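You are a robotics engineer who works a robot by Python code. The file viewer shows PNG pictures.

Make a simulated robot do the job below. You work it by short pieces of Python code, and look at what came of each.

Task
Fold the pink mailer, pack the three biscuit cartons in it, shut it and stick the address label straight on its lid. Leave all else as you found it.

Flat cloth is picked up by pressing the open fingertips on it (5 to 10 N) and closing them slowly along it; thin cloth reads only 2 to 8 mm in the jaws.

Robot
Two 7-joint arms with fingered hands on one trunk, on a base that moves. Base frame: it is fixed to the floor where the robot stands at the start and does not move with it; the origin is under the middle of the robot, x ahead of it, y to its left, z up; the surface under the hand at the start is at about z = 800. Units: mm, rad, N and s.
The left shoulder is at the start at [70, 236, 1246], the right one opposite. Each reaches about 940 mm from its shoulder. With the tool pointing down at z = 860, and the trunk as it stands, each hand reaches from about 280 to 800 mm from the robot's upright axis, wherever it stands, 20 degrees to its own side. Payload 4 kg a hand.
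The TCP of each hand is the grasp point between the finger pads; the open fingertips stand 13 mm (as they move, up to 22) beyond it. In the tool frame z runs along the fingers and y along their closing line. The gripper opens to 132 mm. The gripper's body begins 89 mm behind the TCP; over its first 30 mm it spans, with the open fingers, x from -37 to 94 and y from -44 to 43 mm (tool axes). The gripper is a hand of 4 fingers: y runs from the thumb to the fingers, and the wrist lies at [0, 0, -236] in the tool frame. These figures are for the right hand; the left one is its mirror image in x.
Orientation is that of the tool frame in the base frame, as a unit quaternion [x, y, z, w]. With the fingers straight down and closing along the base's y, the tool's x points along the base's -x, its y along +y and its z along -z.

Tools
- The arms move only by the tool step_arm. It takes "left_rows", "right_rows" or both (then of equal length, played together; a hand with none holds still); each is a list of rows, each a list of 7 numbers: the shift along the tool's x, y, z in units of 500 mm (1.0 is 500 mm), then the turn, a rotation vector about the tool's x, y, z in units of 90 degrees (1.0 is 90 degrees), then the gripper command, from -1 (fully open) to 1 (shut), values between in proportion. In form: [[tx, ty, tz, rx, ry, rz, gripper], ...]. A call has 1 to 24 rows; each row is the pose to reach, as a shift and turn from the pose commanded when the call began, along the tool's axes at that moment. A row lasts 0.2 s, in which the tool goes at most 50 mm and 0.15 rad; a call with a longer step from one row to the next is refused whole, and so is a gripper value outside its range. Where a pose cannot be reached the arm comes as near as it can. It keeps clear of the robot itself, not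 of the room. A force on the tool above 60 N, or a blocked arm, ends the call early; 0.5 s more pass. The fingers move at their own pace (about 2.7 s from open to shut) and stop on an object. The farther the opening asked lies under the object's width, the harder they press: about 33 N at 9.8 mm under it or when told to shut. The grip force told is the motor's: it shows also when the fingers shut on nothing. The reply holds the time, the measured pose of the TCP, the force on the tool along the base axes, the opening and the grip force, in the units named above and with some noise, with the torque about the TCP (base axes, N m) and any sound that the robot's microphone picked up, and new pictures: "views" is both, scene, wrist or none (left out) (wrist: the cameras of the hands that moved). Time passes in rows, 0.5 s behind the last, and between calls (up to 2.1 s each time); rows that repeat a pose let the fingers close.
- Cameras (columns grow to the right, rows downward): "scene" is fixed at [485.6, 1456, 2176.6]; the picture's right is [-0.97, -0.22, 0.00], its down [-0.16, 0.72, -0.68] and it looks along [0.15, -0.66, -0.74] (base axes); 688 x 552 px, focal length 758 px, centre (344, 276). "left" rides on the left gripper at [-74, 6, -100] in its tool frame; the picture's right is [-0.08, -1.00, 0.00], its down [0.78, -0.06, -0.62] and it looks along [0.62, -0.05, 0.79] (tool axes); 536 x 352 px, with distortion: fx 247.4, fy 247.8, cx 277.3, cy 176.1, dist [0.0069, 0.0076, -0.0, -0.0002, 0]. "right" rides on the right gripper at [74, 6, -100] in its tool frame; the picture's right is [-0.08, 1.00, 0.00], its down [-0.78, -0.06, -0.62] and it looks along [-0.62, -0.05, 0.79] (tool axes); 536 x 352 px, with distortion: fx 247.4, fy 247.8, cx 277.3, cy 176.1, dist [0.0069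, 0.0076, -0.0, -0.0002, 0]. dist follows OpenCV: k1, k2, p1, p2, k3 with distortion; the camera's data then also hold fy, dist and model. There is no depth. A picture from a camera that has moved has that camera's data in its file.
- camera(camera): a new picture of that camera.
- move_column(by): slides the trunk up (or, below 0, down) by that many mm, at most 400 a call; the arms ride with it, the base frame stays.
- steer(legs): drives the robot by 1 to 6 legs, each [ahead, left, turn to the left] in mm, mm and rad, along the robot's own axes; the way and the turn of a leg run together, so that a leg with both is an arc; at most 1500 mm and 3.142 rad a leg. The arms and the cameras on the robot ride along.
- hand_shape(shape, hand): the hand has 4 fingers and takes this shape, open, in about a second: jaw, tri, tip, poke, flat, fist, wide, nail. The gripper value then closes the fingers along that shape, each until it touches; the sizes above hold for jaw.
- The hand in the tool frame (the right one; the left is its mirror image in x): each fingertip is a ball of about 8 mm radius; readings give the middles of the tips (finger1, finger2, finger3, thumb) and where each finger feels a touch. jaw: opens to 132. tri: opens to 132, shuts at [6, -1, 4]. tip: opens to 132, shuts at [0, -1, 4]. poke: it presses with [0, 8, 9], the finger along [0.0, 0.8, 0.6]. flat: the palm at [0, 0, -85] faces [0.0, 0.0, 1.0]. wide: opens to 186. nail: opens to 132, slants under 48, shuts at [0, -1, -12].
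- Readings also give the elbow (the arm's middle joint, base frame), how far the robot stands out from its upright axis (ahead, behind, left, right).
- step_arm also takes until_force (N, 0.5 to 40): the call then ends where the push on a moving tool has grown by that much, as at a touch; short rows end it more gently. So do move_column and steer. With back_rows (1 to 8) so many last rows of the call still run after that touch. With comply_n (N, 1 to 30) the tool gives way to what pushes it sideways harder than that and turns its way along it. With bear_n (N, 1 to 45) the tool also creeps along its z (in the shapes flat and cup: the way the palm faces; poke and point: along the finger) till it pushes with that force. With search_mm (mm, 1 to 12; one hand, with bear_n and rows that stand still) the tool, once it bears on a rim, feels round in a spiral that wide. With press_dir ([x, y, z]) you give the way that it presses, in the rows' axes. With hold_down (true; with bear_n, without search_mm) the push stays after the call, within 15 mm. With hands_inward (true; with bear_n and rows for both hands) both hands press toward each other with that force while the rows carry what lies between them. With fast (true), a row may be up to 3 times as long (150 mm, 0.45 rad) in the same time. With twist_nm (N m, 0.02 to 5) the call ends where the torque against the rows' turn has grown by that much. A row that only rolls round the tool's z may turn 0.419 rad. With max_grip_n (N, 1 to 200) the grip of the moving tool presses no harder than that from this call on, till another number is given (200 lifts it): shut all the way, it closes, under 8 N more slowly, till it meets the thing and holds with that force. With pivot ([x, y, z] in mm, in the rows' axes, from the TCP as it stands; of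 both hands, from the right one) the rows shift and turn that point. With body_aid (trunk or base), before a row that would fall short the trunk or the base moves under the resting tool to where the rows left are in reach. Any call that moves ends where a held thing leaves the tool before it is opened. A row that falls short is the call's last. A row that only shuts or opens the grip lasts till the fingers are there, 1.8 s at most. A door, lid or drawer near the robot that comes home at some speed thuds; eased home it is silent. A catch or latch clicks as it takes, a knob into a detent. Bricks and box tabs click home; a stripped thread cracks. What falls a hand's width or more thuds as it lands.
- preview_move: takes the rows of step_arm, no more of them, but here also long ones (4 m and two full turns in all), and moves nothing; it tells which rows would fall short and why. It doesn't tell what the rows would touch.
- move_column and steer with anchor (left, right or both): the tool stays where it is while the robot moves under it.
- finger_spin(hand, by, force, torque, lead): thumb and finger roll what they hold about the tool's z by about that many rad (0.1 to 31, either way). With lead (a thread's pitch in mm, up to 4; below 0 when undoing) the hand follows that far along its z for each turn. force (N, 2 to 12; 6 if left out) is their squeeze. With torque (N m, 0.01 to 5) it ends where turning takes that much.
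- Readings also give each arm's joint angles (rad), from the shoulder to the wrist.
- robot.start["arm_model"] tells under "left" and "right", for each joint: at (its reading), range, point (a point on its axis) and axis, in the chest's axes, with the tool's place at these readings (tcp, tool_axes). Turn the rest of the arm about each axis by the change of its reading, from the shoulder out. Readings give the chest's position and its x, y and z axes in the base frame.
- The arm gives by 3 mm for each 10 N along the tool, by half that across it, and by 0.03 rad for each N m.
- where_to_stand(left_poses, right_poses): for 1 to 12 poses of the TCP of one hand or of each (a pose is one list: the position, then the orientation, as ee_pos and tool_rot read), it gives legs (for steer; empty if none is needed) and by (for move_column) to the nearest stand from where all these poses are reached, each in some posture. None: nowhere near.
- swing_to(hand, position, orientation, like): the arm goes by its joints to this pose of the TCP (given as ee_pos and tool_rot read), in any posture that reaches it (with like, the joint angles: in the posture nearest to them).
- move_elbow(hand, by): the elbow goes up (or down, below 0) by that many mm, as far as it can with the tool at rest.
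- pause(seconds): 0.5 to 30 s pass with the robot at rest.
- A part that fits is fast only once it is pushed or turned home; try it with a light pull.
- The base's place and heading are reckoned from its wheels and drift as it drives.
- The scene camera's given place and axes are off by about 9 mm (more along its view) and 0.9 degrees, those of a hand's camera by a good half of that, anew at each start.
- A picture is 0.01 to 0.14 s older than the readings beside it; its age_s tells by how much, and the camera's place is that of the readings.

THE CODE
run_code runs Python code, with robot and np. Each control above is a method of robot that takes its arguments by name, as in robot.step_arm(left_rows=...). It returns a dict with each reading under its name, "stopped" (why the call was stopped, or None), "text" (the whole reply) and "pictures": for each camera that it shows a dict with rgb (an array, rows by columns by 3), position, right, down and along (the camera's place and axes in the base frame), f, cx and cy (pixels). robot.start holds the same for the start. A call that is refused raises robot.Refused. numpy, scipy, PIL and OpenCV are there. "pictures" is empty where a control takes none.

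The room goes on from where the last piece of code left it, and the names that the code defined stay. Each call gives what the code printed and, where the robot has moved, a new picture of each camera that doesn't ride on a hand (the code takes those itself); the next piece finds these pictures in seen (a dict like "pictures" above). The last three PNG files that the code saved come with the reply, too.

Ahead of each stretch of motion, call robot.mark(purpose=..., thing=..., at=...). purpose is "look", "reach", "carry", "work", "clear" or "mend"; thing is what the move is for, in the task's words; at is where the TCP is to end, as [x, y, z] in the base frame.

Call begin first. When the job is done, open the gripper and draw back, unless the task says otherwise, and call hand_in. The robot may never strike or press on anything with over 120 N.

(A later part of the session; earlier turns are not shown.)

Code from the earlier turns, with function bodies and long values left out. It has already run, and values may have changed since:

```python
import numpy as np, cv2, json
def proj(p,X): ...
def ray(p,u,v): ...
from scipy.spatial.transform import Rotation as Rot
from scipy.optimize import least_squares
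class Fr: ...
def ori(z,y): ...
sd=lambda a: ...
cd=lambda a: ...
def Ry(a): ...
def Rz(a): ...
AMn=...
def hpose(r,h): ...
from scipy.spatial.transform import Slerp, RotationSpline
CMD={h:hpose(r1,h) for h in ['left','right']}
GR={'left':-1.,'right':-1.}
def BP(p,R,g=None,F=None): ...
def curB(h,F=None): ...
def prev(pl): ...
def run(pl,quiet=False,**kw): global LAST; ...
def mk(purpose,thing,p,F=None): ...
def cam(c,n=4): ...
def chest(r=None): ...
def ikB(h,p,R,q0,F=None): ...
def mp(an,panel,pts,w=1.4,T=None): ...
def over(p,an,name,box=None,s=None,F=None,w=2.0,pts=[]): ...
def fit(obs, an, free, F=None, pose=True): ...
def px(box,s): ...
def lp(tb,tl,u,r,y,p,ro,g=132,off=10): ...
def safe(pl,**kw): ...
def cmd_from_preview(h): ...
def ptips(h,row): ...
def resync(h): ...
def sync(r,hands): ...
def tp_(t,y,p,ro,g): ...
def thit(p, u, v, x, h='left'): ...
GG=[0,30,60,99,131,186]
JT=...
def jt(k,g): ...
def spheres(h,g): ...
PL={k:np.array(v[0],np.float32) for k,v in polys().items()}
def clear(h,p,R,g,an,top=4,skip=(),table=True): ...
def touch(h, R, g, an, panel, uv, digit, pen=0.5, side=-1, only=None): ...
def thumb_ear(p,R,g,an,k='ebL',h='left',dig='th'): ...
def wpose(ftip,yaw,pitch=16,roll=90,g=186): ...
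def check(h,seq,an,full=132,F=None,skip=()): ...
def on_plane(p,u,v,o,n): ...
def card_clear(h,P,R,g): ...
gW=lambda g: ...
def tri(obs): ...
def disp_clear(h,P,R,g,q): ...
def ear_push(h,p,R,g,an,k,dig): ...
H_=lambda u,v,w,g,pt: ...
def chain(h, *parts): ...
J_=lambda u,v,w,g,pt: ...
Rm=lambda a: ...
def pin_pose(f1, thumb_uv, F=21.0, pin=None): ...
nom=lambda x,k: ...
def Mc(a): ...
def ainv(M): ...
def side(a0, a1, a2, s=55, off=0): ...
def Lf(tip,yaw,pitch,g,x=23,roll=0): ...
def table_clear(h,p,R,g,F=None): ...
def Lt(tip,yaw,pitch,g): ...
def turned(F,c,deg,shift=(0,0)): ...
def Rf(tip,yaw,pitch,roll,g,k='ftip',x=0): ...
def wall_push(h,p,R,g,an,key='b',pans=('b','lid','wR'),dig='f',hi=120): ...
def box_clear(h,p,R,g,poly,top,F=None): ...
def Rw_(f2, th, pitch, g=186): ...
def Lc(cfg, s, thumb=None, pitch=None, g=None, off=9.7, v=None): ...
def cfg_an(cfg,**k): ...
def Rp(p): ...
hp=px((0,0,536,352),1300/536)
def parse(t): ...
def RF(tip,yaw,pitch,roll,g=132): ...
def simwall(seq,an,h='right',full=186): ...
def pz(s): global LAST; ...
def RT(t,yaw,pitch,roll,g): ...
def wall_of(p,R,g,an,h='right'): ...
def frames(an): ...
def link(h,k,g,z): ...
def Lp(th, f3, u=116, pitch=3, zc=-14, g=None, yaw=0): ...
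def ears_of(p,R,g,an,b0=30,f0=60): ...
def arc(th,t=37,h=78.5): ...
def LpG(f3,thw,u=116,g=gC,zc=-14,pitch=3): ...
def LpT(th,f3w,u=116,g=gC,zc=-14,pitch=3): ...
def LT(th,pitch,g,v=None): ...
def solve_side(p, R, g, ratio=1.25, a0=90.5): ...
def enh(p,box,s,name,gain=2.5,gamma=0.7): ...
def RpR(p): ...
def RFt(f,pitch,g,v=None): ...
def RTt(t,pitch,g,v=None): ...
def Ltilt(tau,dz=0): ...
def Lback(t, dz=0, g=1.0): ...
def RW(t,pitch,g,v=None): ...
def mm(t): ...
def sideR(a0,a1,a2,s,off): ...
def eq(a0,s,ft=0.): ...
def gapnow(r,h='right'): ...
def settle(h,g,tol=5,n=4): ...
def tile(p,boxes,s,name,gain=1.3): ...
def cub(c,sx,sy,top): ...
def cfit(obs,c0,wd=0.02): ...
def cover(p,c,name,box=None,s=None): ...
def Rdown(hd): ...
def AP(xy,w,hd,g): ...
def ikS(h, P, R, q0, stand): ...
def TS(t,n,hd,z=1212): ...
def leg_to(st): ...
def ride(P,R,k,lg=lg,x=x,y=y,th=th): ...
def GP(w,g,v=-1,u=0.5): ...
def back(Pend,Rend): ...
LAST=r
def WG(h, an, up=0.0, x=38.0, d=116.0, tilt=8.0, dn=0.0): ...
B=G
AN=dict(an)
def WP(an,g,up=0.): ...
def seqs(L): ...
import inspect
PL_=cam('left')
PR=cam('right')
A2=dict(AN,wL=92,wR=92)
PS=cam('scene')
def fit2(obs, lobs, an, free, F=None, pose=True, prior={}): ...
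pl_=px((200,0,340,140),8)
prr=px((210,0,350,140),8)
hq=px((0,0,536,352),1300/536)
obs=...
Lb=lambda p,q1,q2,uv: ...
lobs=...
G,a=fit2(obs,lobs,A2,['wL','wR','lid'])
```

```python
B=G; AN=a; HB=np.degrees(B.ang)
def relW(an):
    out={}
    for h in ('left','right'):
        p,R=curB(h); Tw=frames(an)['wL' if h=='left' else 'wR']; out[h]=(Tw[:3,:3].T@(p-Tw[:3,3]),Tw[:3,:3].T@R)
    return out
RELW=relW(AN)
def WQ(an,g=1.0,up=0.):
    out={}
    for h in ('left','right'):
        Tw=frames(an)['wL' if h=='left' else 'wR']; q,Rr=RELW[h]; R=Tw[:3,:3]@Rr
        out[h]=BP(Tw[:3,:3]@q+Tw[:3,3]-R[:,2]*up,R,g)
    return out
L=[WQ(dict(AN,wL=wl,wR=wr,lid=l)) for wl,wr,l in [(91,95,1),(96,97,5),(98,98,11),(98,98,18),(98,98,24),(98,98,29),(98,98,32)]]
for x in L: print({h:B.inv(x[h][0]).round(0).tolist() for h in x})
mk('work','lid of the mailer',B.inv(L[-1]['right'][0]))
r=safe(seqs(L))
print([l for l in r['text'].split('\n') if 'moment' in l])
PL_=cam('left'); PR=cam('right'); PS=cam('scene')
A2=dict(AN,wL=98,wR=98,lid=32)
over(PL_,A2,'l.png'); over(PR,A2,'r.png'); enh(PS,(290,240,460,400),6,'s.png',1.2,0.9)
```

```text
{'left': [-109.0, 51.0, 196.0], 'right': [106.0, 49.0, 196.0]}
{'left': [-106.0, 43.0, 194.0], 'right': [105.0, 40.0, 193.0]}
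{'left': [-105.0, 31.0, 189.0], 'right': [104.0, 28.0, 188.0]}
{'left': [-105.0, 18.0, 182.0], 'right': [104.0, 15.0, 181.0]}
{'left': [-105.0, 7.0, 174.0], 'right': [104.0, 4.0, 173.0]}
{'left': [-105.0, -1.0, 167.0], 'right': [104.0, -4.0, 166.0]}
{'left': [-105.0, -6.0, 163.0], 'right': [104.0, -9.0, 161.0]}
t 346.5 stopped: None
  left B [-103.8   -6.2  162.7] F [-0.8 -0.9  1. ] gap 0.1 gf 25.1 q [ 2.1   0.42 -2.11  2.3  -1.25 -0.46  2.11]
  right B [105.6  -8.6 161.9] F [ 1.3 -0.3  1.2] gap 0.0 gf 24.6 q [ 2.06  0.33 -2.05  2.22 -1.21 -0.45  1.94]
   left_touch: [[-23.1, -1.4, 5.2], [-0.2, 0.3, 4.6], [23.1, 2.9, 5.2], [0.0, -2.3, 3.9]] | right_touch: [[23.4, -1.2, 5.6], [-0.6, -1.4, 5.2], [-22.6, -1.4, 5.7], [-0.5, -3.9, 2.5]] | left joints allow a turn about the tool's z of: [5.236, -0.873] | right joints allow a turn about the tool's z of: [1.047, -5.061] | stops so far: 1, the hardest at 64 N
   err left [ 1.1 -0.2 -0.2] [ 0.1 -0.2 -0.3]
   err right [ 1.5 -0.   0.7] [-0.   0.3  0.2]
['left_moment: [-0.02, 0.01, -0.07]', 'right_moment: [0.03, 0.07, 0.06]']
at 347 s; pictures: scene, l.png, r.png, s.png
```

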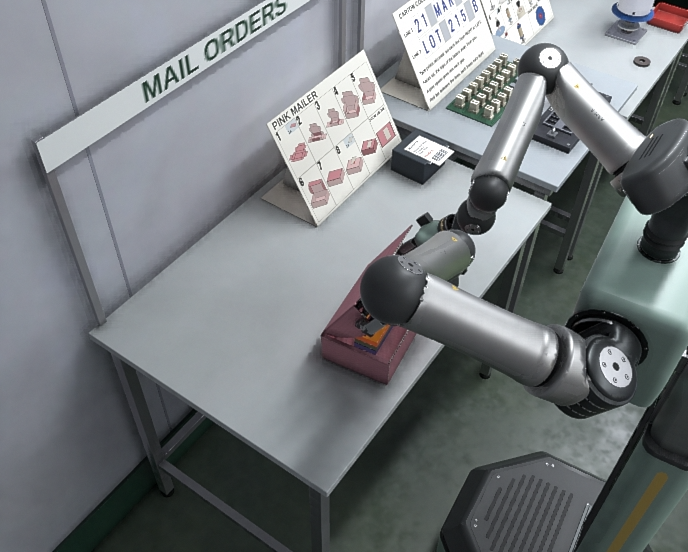

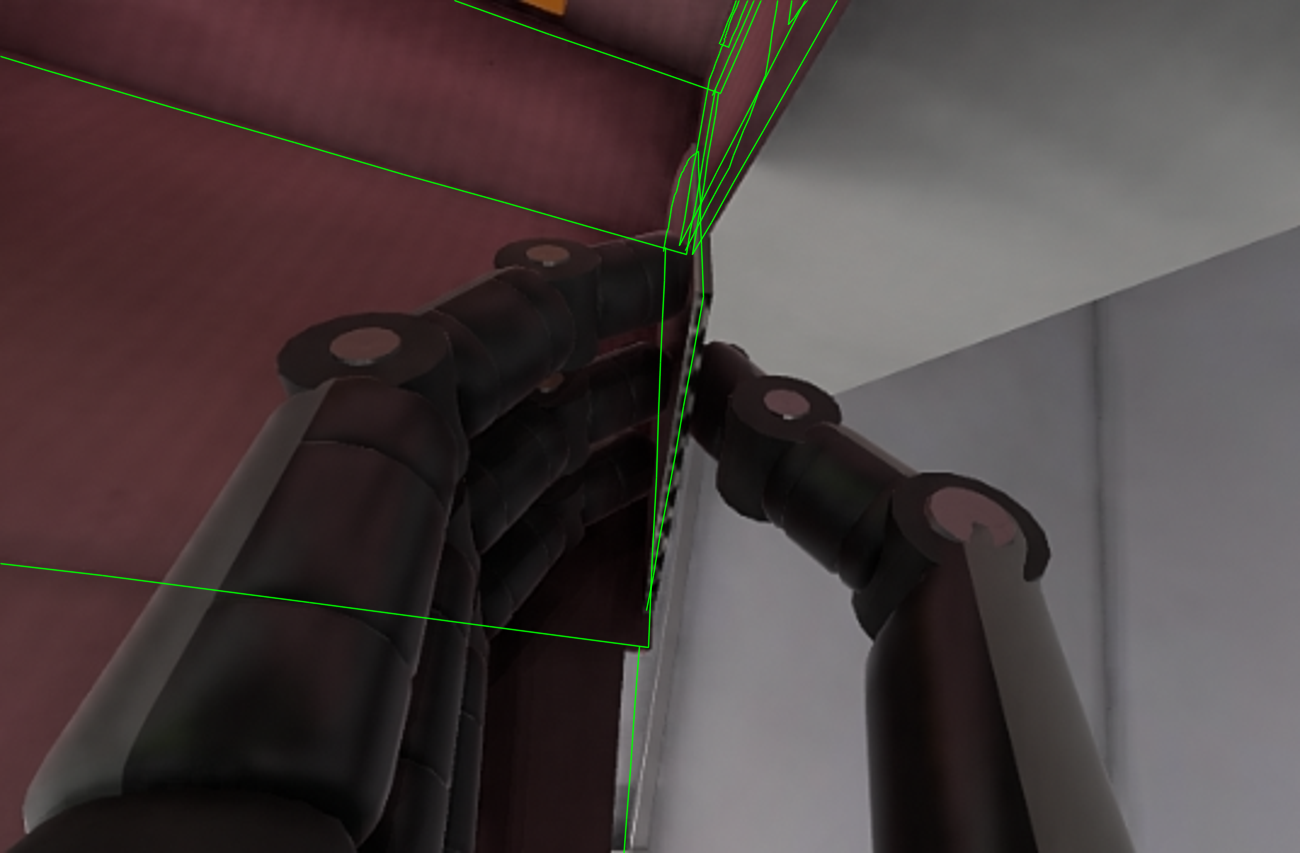

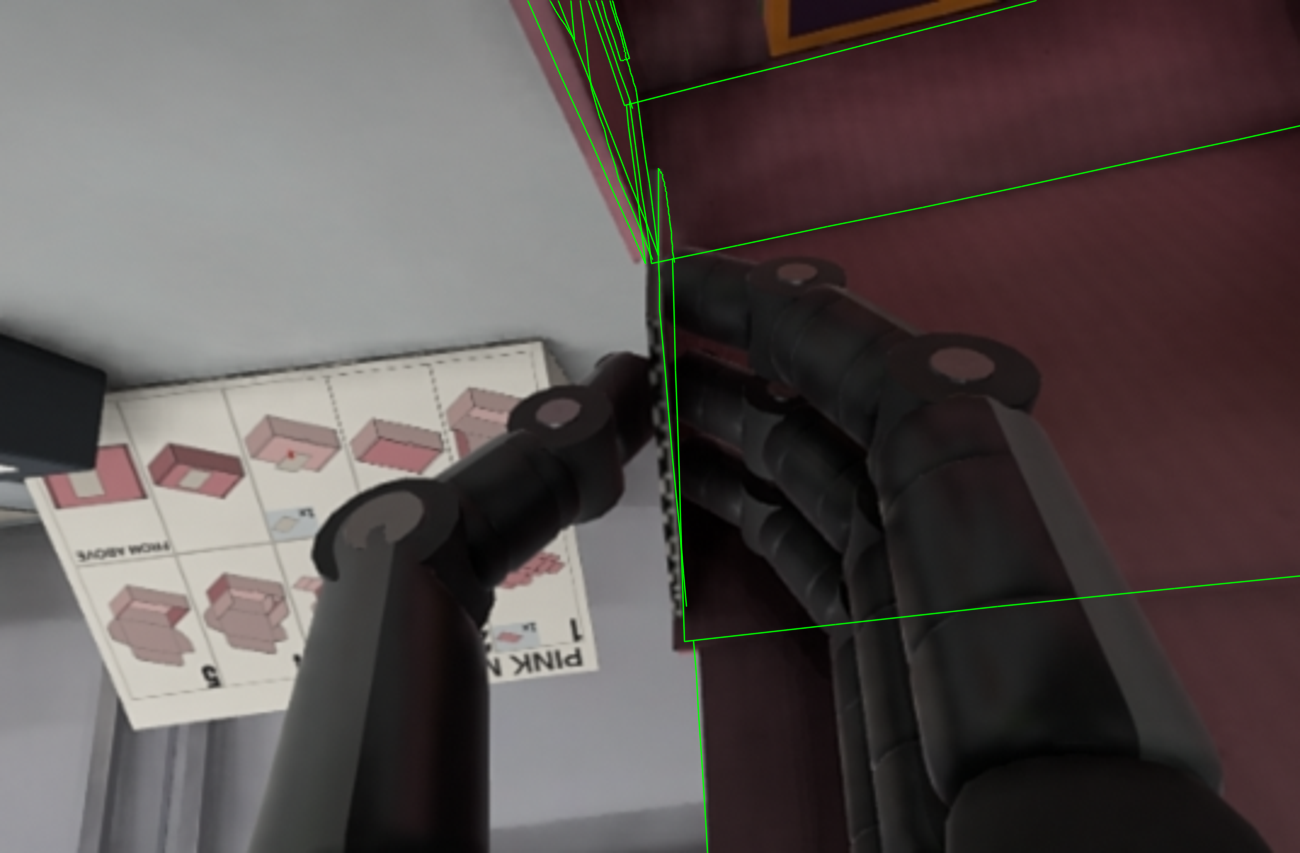

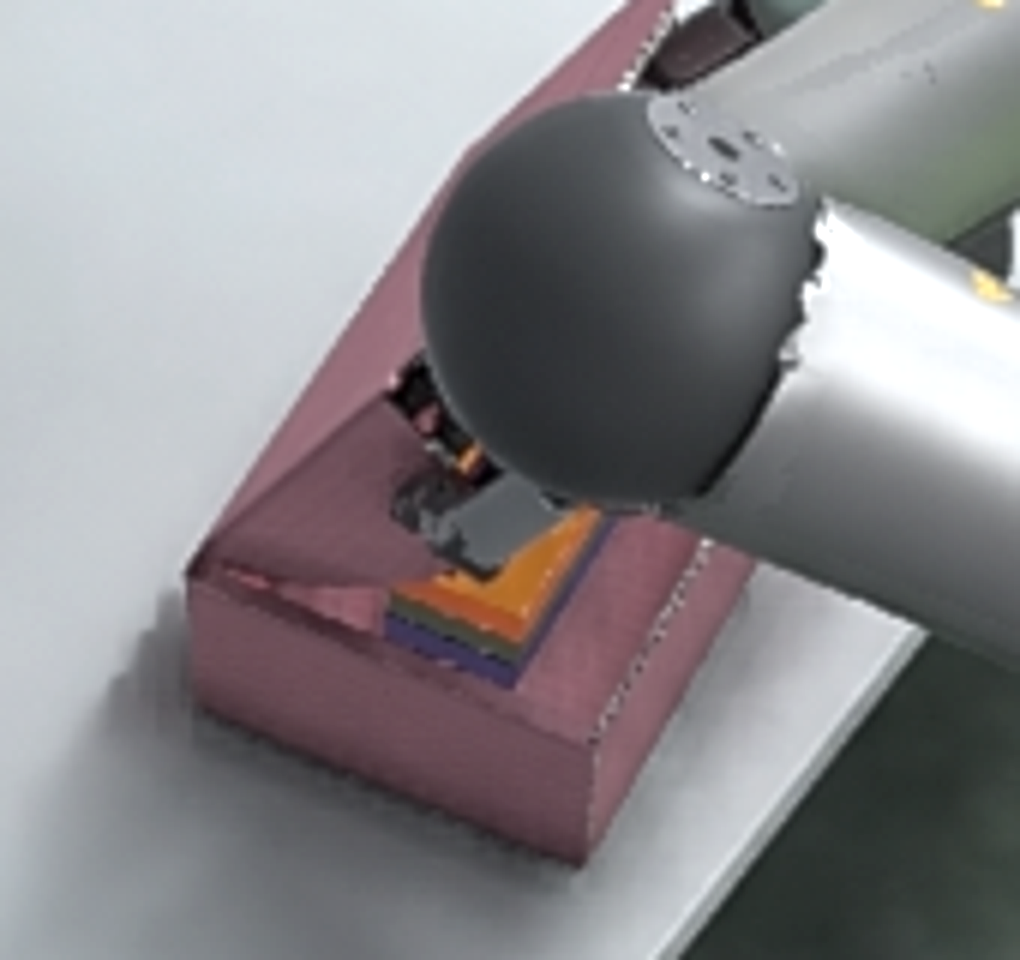

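```python
enh(PL_,(220,0,360,140),7,'l.png',2.2,0.7); enh(PR,(200,0,340,140),7,'r.png',2.2,0.7)
for j in robot.start['arm_model']['right']['joints'] if 'joints' in robot.start['arm_model']['right'] else robot.start['arm_model']['right']: print(j)
```

```text
at
range
point
axis
slides
tcp
tool_axes
at 347 s; pictures: l.png, r.png
```

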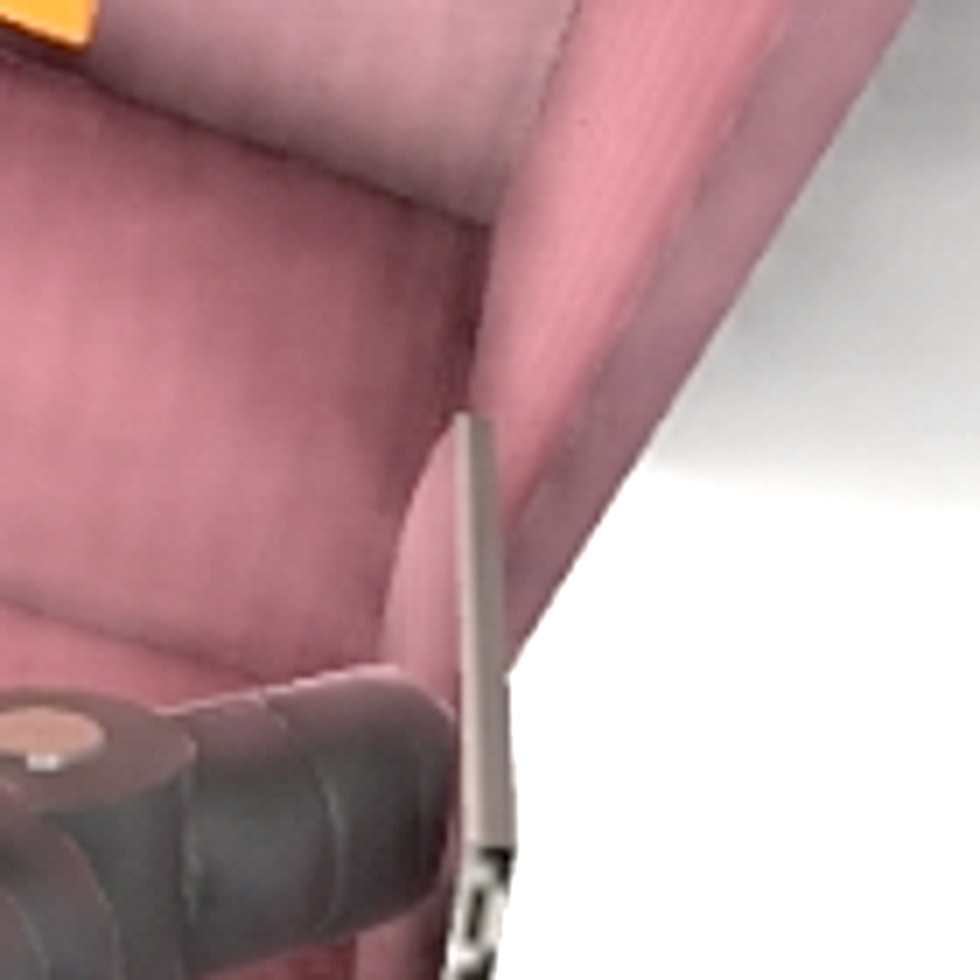

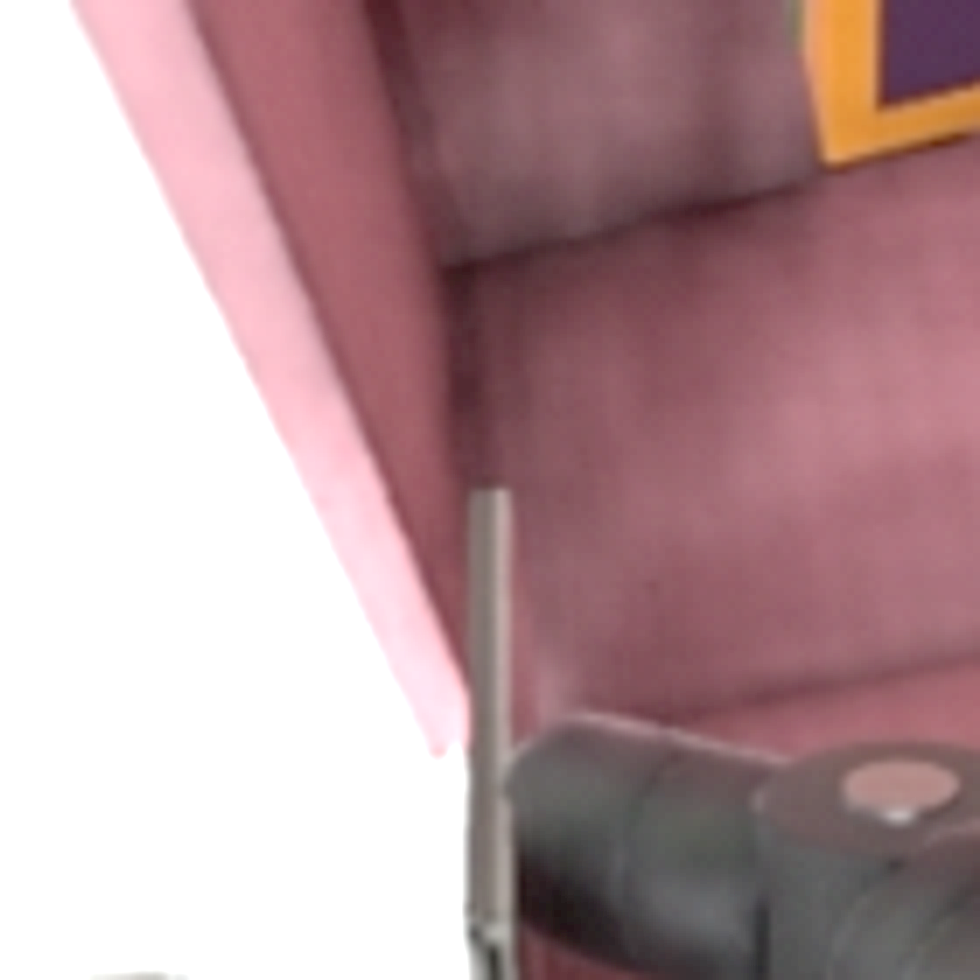

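```python
for h in ('left','right'):
    m=robot.start['arm_model'][h]; print(h,np.round(m['range'],2).tolist()); print(np.round(m['axis'],2).tolist()); print(np.round(m['point'],0).tolist())
print(JT.keys(),GG); 
for k in JT: print(k,JT[k])
print(B.inv(chest()[0]))
```

```text
left [[-1.15, 2.97], [-0.4, 2.57], [-2.57, 2.57], [0.03, 2.51], [-1.47, 1.47], [-2.01, 2.01], [-3.0, 3.0]]
[[0.0, -1.0, -0.0], [0.92, 0.0, -0.4], [-0.28, -0.71, -0.65], [0.16, 0.63, -0.76], [-0.87, -0.28, -0.42], [-0.31, 0.95, -0.0], [-0.01, -0.0, 1.0]]
[[66.0, 161.0, 1.0], [66.0, 235.0, 1.0], [95.0, 309.0, 68.0], [192.0, 472.0, 223.0], [351.0, 277.0, 97.0], [382.0, 287.0, 26.0], [383.0, 287.0, -30.0]]
right [[-1.15, 2.97], [-0.4, 2.57], [-2.57, 2.57], [0.03, 2.51], [-1.47, 1.47], [-2.01, 2.01], [-3.0, 3.0]]
[[0.0, -1.0, -0.0], [0.37, 0.0, -0.93], [0.84, -0.42, 0.34], [-0.26, 0.22, 0.94], [0.88, -0.35, 0.33], [0.37, 0.93, 0.0], [0.01, 0.0, -1.0]]
[[66.0, -163.0, 0.0], [66.0, -236.0, 0.0], [154.0, -280.0, 35.0], [374.0, -354.0, 114.0], [515.0, -110.0, 96.0], [539.0, -120.0, 22.0], [539.0, -120.0, -33.0]]
dict_keys(['ftip', 'fdip', 'fpip', 'ttip', 'tdip', 'tpip']) [0, 30, 60, 99, 131, 186]
ftip [(8, 5), (23, 5), (38, 5), (57.5, 5), (73.5, 5), (101, -11.5)]
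fdip [(26, -6), (39, -9), (51, -12), (64, -15), (71, -16), (92, -30)]
fpip [(44, -37), (51, -43), (56, -47), (61, -50), (59, -49), (69, -55)]
ttip [(-10, 4), (-24.5, 4), (-39.5, 4), (-59, 4), (-75.5, 4), (-100.4, -15.5)]
tdip [(-18, -15), (-31, -15), (-44, -16), (-61, -17), (-72, -16), (-93, -32)]
tpip [(-43, -38), (-52, -43), (-59, -47), (-63, -50), (-59, -47), (-70, -55)]
[   1.62636036 -533.21293543  409.9       ]
at 347 s; pictures: none, as the robot has not moved
```

```python
def RT(pitch,yaw=0.,roll=0.):
    # pointing to the back of the box (+v), pitched down; yaw>0 turns it toward -u; fingers above
    R=ori([0,cd(pitch),-sd(pitch)],[0,sd(pitch),cd(pitch)]); return Rz(yaw)@R@Rz(roll)
rng=np.random.default_rng(0)
def sols(h,p,R,n=14):
    out=[]
    lo,hi=AMn[h]['rg'].T
    for i in range(n):
        q0=np.array(LAST[h+'_joint angles']) if i==0 else lo+(hi-lo)*rng.random(7)
        q,e,er,pts=ikB(h,np.array(p,float),R,q0)
        if e<1 and er<.01 and not any(np.abs(q-o[0]).max()<.35 for o in out): out.append((q,pts))
    return out
for p,R,nm in [((0,-70,250),RT(42),'start'),((0,-85,80),RT(42),'end'),((0,-70,250),RT(55),'start55'),((0,-85,80),RT(55),'end55')]:
    print(nm)
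    for q,pts in sols('right',p,R): print('  ',q.round(2),'elbow',pts[3].round(0))
```

```text
start
   [ 2.43 -0.11 -1.93  2.29 -1.25 -0.25 -2.39] elbow [ 188. -244.  661.]
end
   [ 0.7   0.37 -1.38  2.22 -0.24 -1.8   1.58] elbow [ 349. -264.  158.]
   [ 0.99  0.37 -1.74  2.22  0.35 -1.81  1.36] elbow [ 352. -209.  221.]
start55
end55
   [ 0.59  0.29 -1.25  2.19  0.27 -1.89  0.96] elbow [ 322. -285.  132.]
   [ 0.86  0.31 -1.56  2.17  0.78 -1.93  0.77] elbow [ 331. -227.  187.]
   [ 0.31  0.13 -0.87  2.18 -0.41 -1.89  1.22] elbow [ 269. -356.   85.]
   [ 2.05 -0.2  -2.17  2.14 -1.11 -0.43 -2.47] elbow [ 162. -170.  550.]
at 347 s; pictures: none, as the robot has not moved
```

```python
LM=49
tip2=[WQ(dict(AN,wL=w,wR=w,lid=l)) for w,l in [(97,36),(96,42),(95,47),(95,LM)]]
prev(seqs(tip2))
RV=ori([0,0,-1],[0,-1,0])      # straight down, fingers toward the robot, thumb toward the wall
def slerp(R0,R1,k): return Slerp([0,1],Rot.from_matrix([R0,R1]))(k).as_matrix()
c0={h:CMD[h] for h in CMD}; g0=dict(GR)
for h in CMD: CMD[h]=tip2[-1][h][:2]; GR[h]=gW(24)
pL,RL=curB('left'); pR,RR=curB('right'); print(pL,pR,RL[:,2],RR[:,2])
CMD.update(c0); GR.update(g0)
for l in (LM,40,32):
    a=dict(AN,lid=l,wL=90,wR=90); print(l,mp(a,'tuck',[(0,377.4),(0,307.4)]).round(0).tolist())
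```

```text
PREVIEW every row is in reach
left fingertips at the last pose, as now bent (base frame): [[623.0, 466.0, 912.0], [636.0, 466.0, 930.0], [650.0, 464.0, 949.0], [636.0, 480.0, 930.0]]
right fingertips at the last pose, as now bent (base frame): [[574.0, 275.0, 909.0], [586.0, 269.0, 928.0], [598.0, 264.0, 946.0], [580.0, 256.0, 928.0]]
[-106.83183134  -28.04757586  132.75130963] [106.12313861 -30.08474312 130.36083317] [-0.0258505   0.81631888 -0.57702274] [ 0.01224451  0.81745918 -0.57585637]
49 [[0.0, -78.0, 231.0], [0.0, -28.0, 182.0]]
40 [[0.0, -52.0, 254.0], [0.0, -10.0, 198.0]]
32 [[0.0, -26.0, 271.0], [0.0, 8.0, 210.0]]
at 347 s; pictures: scene
```

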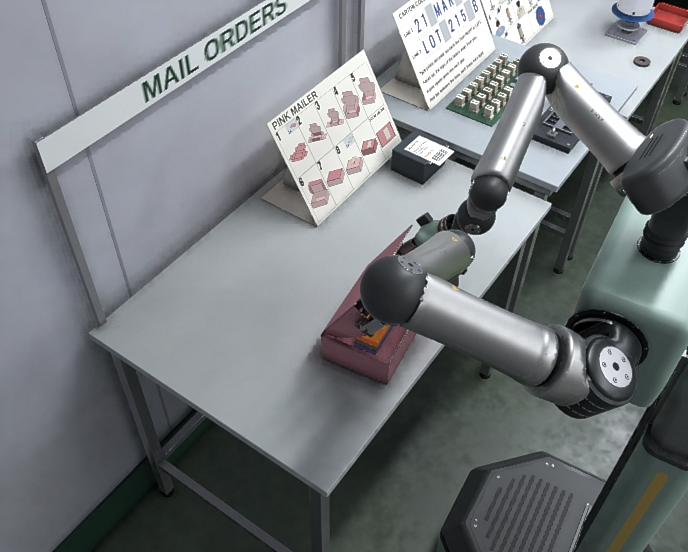

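```python
def RW(h,pitch,roll=0.):
    # pointing to the back, pitched down; roll 0: fingers toward the box's middle; roll 90: fingers toward the robot
    s=1 if h=='right' else -1; R=ori([0,cd(pitch),-sd(pitch)],[-s,0,0]); return R@Rz(-s*roll)
print(RW('right',90,90).round(2)); print(RW('left',90,90).round(2))
def ahead(start,g,fn):
    c0=dict(CMD); g0=dict(GR)
    for h in start: CMD[h]=start[h][:2]; GR[h]=g
    try: return fn()
    finally: CMD.update(c0); GR.update(g0)
def out1():
    o={}
    for h,s in (('left',-1),('right',1)):
        o[h]=chain(h,([BP([s*109,-48,136],RW(h,41),gW(26)),BP([s*110,-68,140],RW(h,49),gW(26))],3))
    return o
O1=ahead(tip2[-1],gW(26),out1)
def out2():
    Rr=chain('right',([BP([108,-105,150],RW('right',64,5),gW(26)),BP([90,-145,185],RW('right',80,35),gW(40)),BP([55,-170,250],RW('right',88,70),gW(80)),BP([10,-150,300],RW('right',90,90),gW(131))],17))
    Ll=chain('left',([BP([-135,-92,148],RW('left',64,0),gW(26)),BP([-190,-75,155],RW('left',82,10),gW(20)),BP([-205,30,150],RW('left',90,45),gW(10)),BP([-150,135,140],RW('left',90,80),gW(0)),BP([-60,150,120],RW('left',90,90),gW(0))],17))
    return {'left':Ll,'right':Rr}
O2=ahead({h:O1[h][-1] for h in O1},gW(26),out2)
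full={h:seqs(tip2)[h]+O1[h]+O2[h] for h in O1}
prev(full)
for l in (LM,42,34):
    a=dict(AN,lid=l,wL=90,wR=90)
    for h in O1: print(l,h,check(h,O1[h]+O2[h],a,186)[:3])
for h in O1:
    s=O1[h]+O2[h]; print(h,max(np.linalg.norm(s[i+1][0]-s[i][0]) for i in range(len(s)-1)),max(Rot.from_matrix(s[i+1][1]@s[i][1].T).magnitude() for i in range(len(s)-1)))
```

```text
[[ 1. -0.  0.]
 [-0. -1.  0.]
 [-0. -0. -1.]]
[[ 1.  0.  0.]
 [ 0. -1.  0.]
 [ 0. -0. -1.]]
PREVIEW left hand would fall short: row 8 (row 8: joint 4, 5 at its end (1 is at the shoulder); short by 11.0 mm and 0.07 rad; another posture of the arm reaches the last pose; with body_aid the robot looks for a place from which the rows are in reach)
left fingertips at the last pose, as now bent (base frame): [[796.0, 408.0, 915.0], [789.0, 386.0, 915.0], [782.0, 364.0, 915.0], [803.0, 383.0, 917.0]]
right fingertips at the last pose, as now bent (base frame): [[477.0, 367.0, 1095.0], [483.0, 389.0, 1095.0], [489.0, 411.0, 1095.0], [497.0, 386.0, 1097.0]]
49 left [(0, 6.5, 'lid', 'f3dip'), (1, 10.4, 'wL', 'thtip'), (5, 12.7, 'tuck', 'f3prox')]
49 right [(0, 8.7, 'wR', 'thtip'), (1, 11.9, 'wR', 'thtip'), (2, 15.8, 'wR', 'f3tip')]
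42 left [(0, 8.6, 'wL', 'thtip'), (1, 10.0, 'wL', 'thtip'), (2, 15.9, 'wL', 'f3tip')]
42 right [(0, 8.7, 'wR', 'thtip'), (1, 11.2, 'wR', 'thtip'), (2, 15.9, 'wR', 'f3tip')]
34 left [(0, 10.3, 'wL', 'thtip'), (1, 13.5, 'wL', 'f3tip'), (2, 15.2, 'wL', 'f3tip')]
34 right [(0, 11.4, 'wR', 'thtip'), (1, 13.2, 'wR', 'f3tip'), (2, 15.2, 'wR', 'f3tip')]
left 41.550903441869956 0.12594345835272142
right 25.314660338855145 0.10849680853970452
at 347 s; pictures: scene
```

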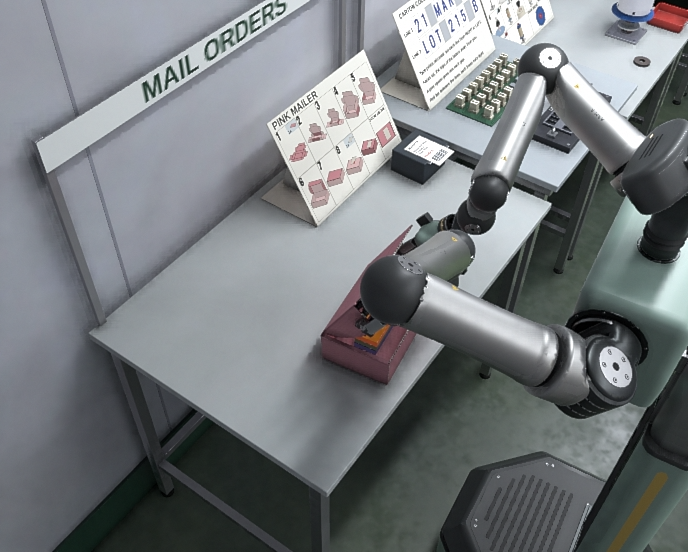

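```python
def out2():
    Rr=chain('right',([BP([108,-105,150],RW('right',64,5),gW(26)),BP([90,-145,185],RW('right',80,35),gW(40)),BP([55,-170,250],RW('right',88,70),gW(80)),BP([10,-150,300],RW('right',90,90),gW(131))],16))
    Ll=chain('left',([BP([-116,-84,132],RW('left',60,0),gW(26)),BP([-150,-86,128],RW('left',74,0),gW(26)),BP([-195,-50,130],RW('left',87,10),gW(20)),BP([-205,40,135],RW('left',90,45),gW(10)),BP([-150,140,130],RW('left',90,80),gW(0)),BP([-60,150,115],RW('left',90,90),gW(0))],16))
    return {'left':Ll,'right':Rr}
O2=ahead({h:O1[h][-1] for h in O1},gW(26),out2)
full={h:seqs(tip2)[h]+O1[h]+O2[h] for h in O1}
t=prev(full)
for l in (LM,42,34):
    a=dict(AN,lid=l,wL=90,wR=90)
    for h in O1: print(l,h,check(h,O2[h],a,186)[:3])
for h in O1:
    s=O1[h]+O2[h]; print(h,max(np.linalg.norm(s[i+1][0]-s[i][0]) for i in range(len(s)-1)),max(Rot.from_matrix(s[i+1][1]@s[i][1].T).magnitude() for i in range(len(s)-1)))
```

```text
PREVIEW every row is in reach
left fingertips at the last pose, as now bent (base frame): [[796.0, 408.0, 910.0], [789.0, 386.0, 910.0], [782.0, 364.0, 910.0], [803.0, 383.0, 912.0]]
right fingertips at the last pose, as now bent (base frame): [[477.0, 367.0, 1095.0], [483.0, 389.0, 1095.0], [489.0, 411.0, 1095.0], [497.0, 386.0, 1097.0]]
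49 left [(2, 9.9, 'tuck', 'palm'), (1, 10.7, 'wL', 'f3tip'), (3, 17.3, 'wL', 'f3dip')]
49 right [(0, 23.1, 'tuck', 'f3prox'), (1, 27.4, 'tuck', 'f3prox'), (2, 33.7, 'tuck', 'f3prox')]
42 left [(1, 9.1, 'wL', 'f3tip'), (2, 11.5, 'wL', 'f3dist'), (3, 16.4, 'wL', 'f3dip')]
42 right [(0, 26.4, 'wR', 'f3tip'), (14, 36.9, 'tuck', 'thtip'), (1, 38.3, 'wR', 'f3tip')]
34 left [(3, 19.0, 'wL', 'f3mid'), (1, 20.3, 'wL', 'f3tip'), (2, 20.3, 'wL', 'f3dip')]
34 right [(0, 26.7, 'wR', 'f3tip'), (1, 40.1, 'wR', 'f3tip'), (15, 41.0, 'tuck', 'thtip')]
left 45.85904719461989 0.13904762683234426
right 26.836861047210398 0.1152778590734362
at 347 s; pictures: scene
```

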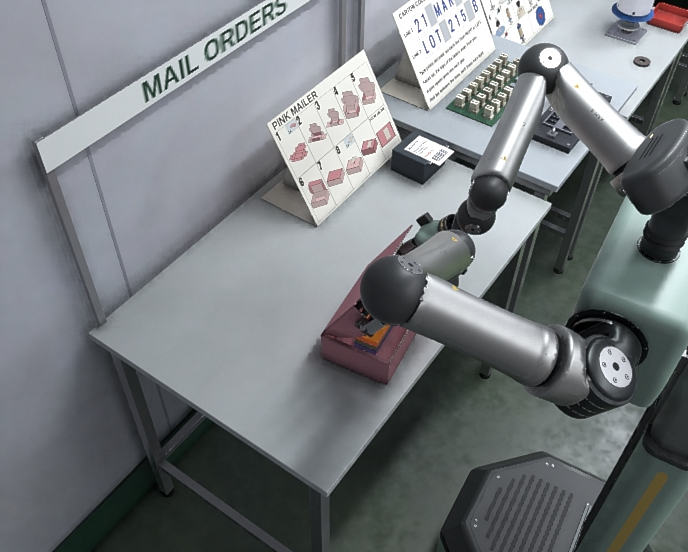

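```python
mk('work','lid of the mailer',B.inv(tip2[-1]['right'][0]))
r=safe(seqs(tip2))
mk('clear','lid wings of the mailer',B.inv(tip2[-1]['right'][0]))
r=run({h:[(CMD[h][0],CMD[h][1],gW(26))] for h in ('left','right')})
print(gapnow(r,'left'),gapnow(r,'right'))
PL_=cam('left'); PR=cam('right'); PS=cam('scene')
A2=dict(AN,wL=90,wR=90,lid=LM)
over(PL_,A2,'l.png'); over(PR,A2,'r.png'); over(PS,A2,'s.png',(290,230,470,400),6)
```

```text
t 347.8 stopped: None
  left B [-107.2  -27.7  134.5] F [-0.3  0.3  2. ] gap 0.1 gf 25.8 q [ 2.07 -0.05 -2.4   2.42 -1.46 -0.82  2.82]
  right B [105.9 -29.5 133.2] F [ 1.9 -0.2 -0.2] gap 0.0 gf 24.9 q [ 2.04 -0.02 -2.31  2.34 -1.37 -0.86  2.5 ]
   left_touch: [[-23.0, -0.4, 4.8], [0.0, 1.7, 4.9], [23.2, 1.7, 5.5], [0.2, -2.5, 3.6]] | right_touch: [[23.1, 0.6, 5.2], [-0.1, -0.2, 5.5], [-23.4, -0.3, 5.0], [-0.4, -4.2, 2.3]] | left joints allow a turn about the tool's z of: [5.76, -0.175] | right joints allow a turn about the tool's z of: [0.524, -0.349] | stops so far: 1, the hardest at 64 N
   err left [-0.4  0.4  1.7] [-0.7  0.2 -0.1]
   err right [-0.2  0.6  2.8] [-1.1  0.1  0.5]
t 349.5 stopped: None
  left B [-106.1  -28.2  134.1] F [ 0.2 -0.4 -0.1] gap 26.2 gf 0.2 q [ 2.07 -0.06 -2.4   2.42 -1.46 -0.82  2.83]
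  right B [106.2 -27.3 132.2] F [ 1.3 -1.3 -0.3] gap 26.7 gf 0.0 q [ 2.04 -0.02 -2.31  2.34 -1.37 -0.85  2.5 ]
   left_mean force: [0.02, 1.07, 0.99] | right_mean force: [-0.57, -0.74, 0.31] | left joints allow a turn about the tool's z of: [5.76, -0.175] | right joints allow a turn about the tool's z of: [0.524, -0.349] | stops so far: 1, the hardest at 64 N
   err left [ 0.8 -0.2  1.3] [-0.8  0.3 -0.1]
   err right [0.1 2.8 1.8] [-1.1  0.1  0.3]
27.1 27.0
at 349 s; pictures: scene, l.png, r.png, s.png
```

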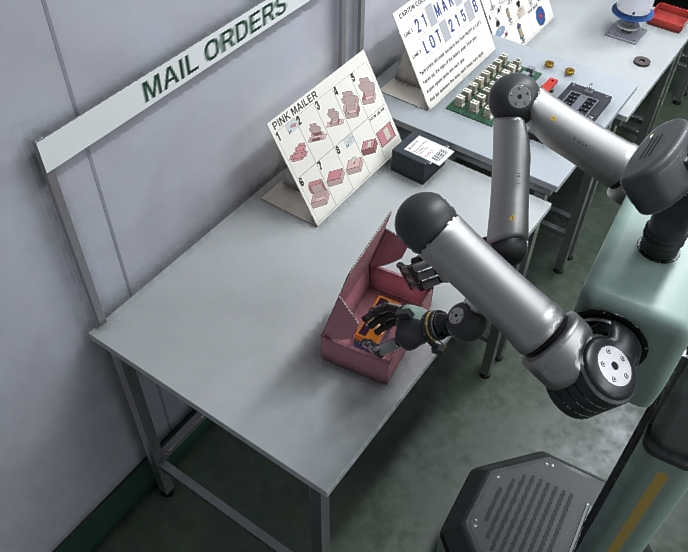

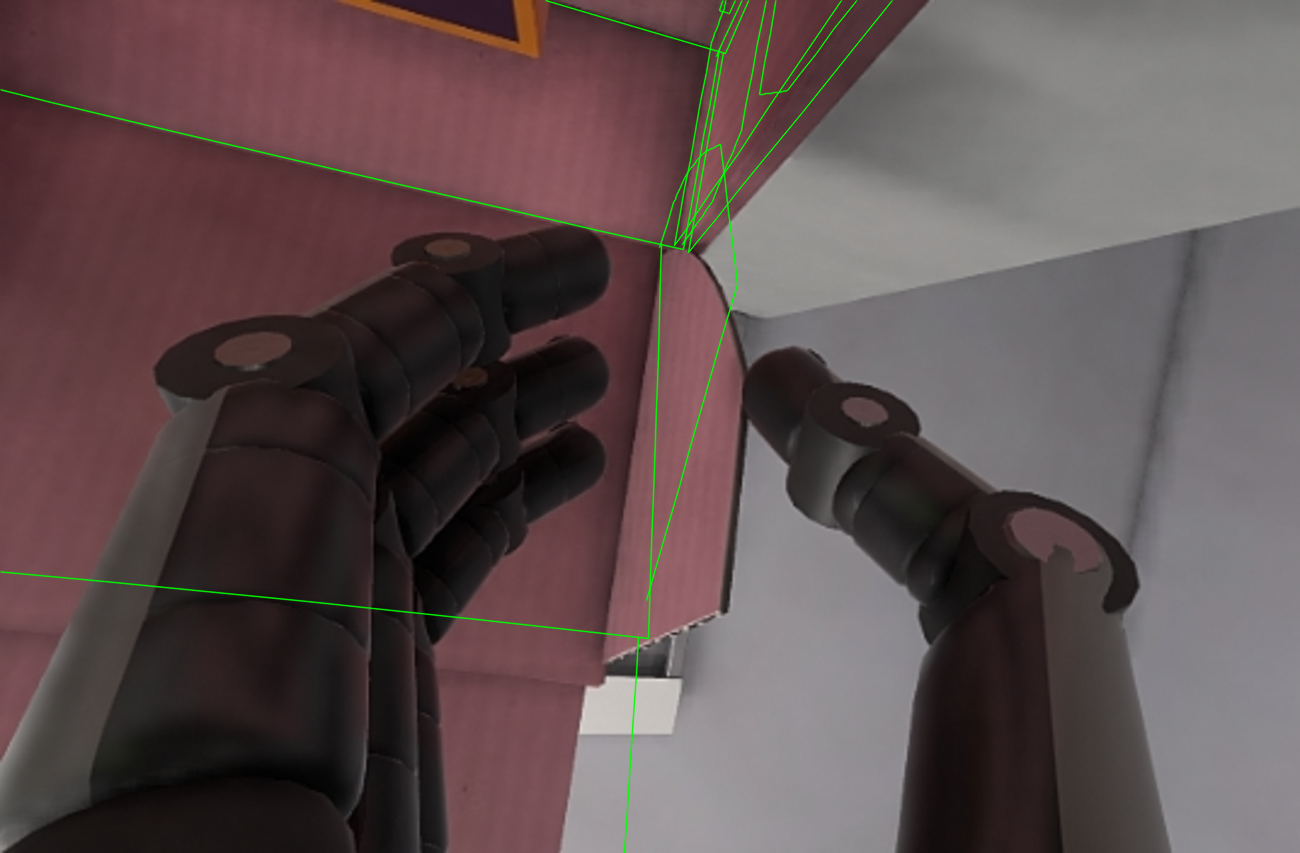

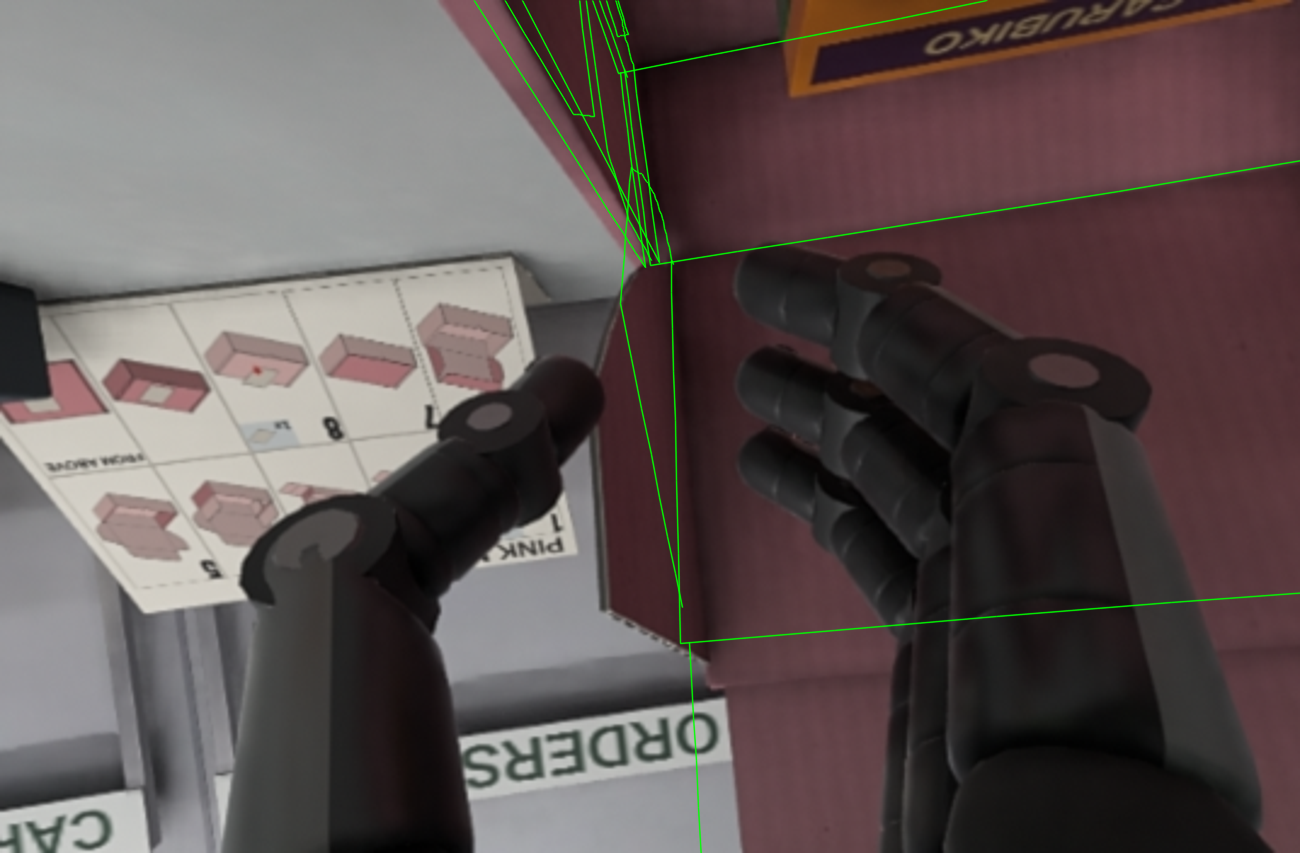

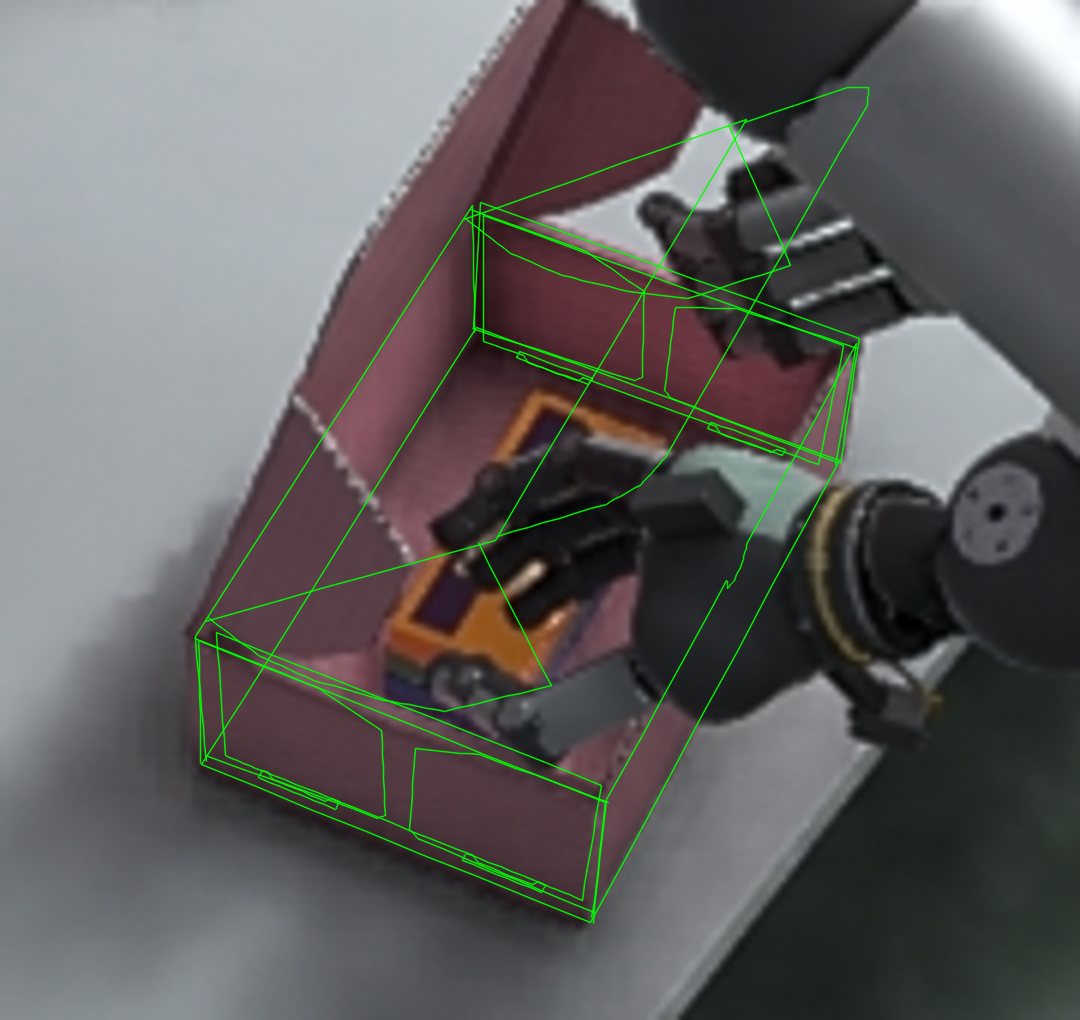

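```python
obs=[(PL_,'wL',(-177,278),hq(725,610)),(PL_,'wL',(-112,299),hq(606,661)),(PL_,'lid',(-112,307.4),hq(604,683)),
     (PR,'wR',(177,278),hq(604,608)),(PR,'wR',(112,299),hq(707,660)),(PR,'lid',(112,307.4),hq(708,686))]
G,a=fit2(obs,[],dict(A2,lid=20),['wL','wR','lid'],pose=False)
over(PL_,a,'l.png',(200,30,380,210),6); over(PR,a,'r.png',(170,30,350,210),6); over(PS,a,'s.png',(300,200,470,400),5.5)
```

```text
res [ 0.3 -2.9 -1.3 -4.3 -1.7 -1.9 -0.  -0.   2.  -0.6  2.4 -0.1 -0.1  0.
  0.1]
shift [ 0. -0.  0.] turn 0.0 {'wL': 71.8, 'wR': 72.4, 'lid': 18.8}
at 349 s; pictures: l.png, r.png, s.png
```

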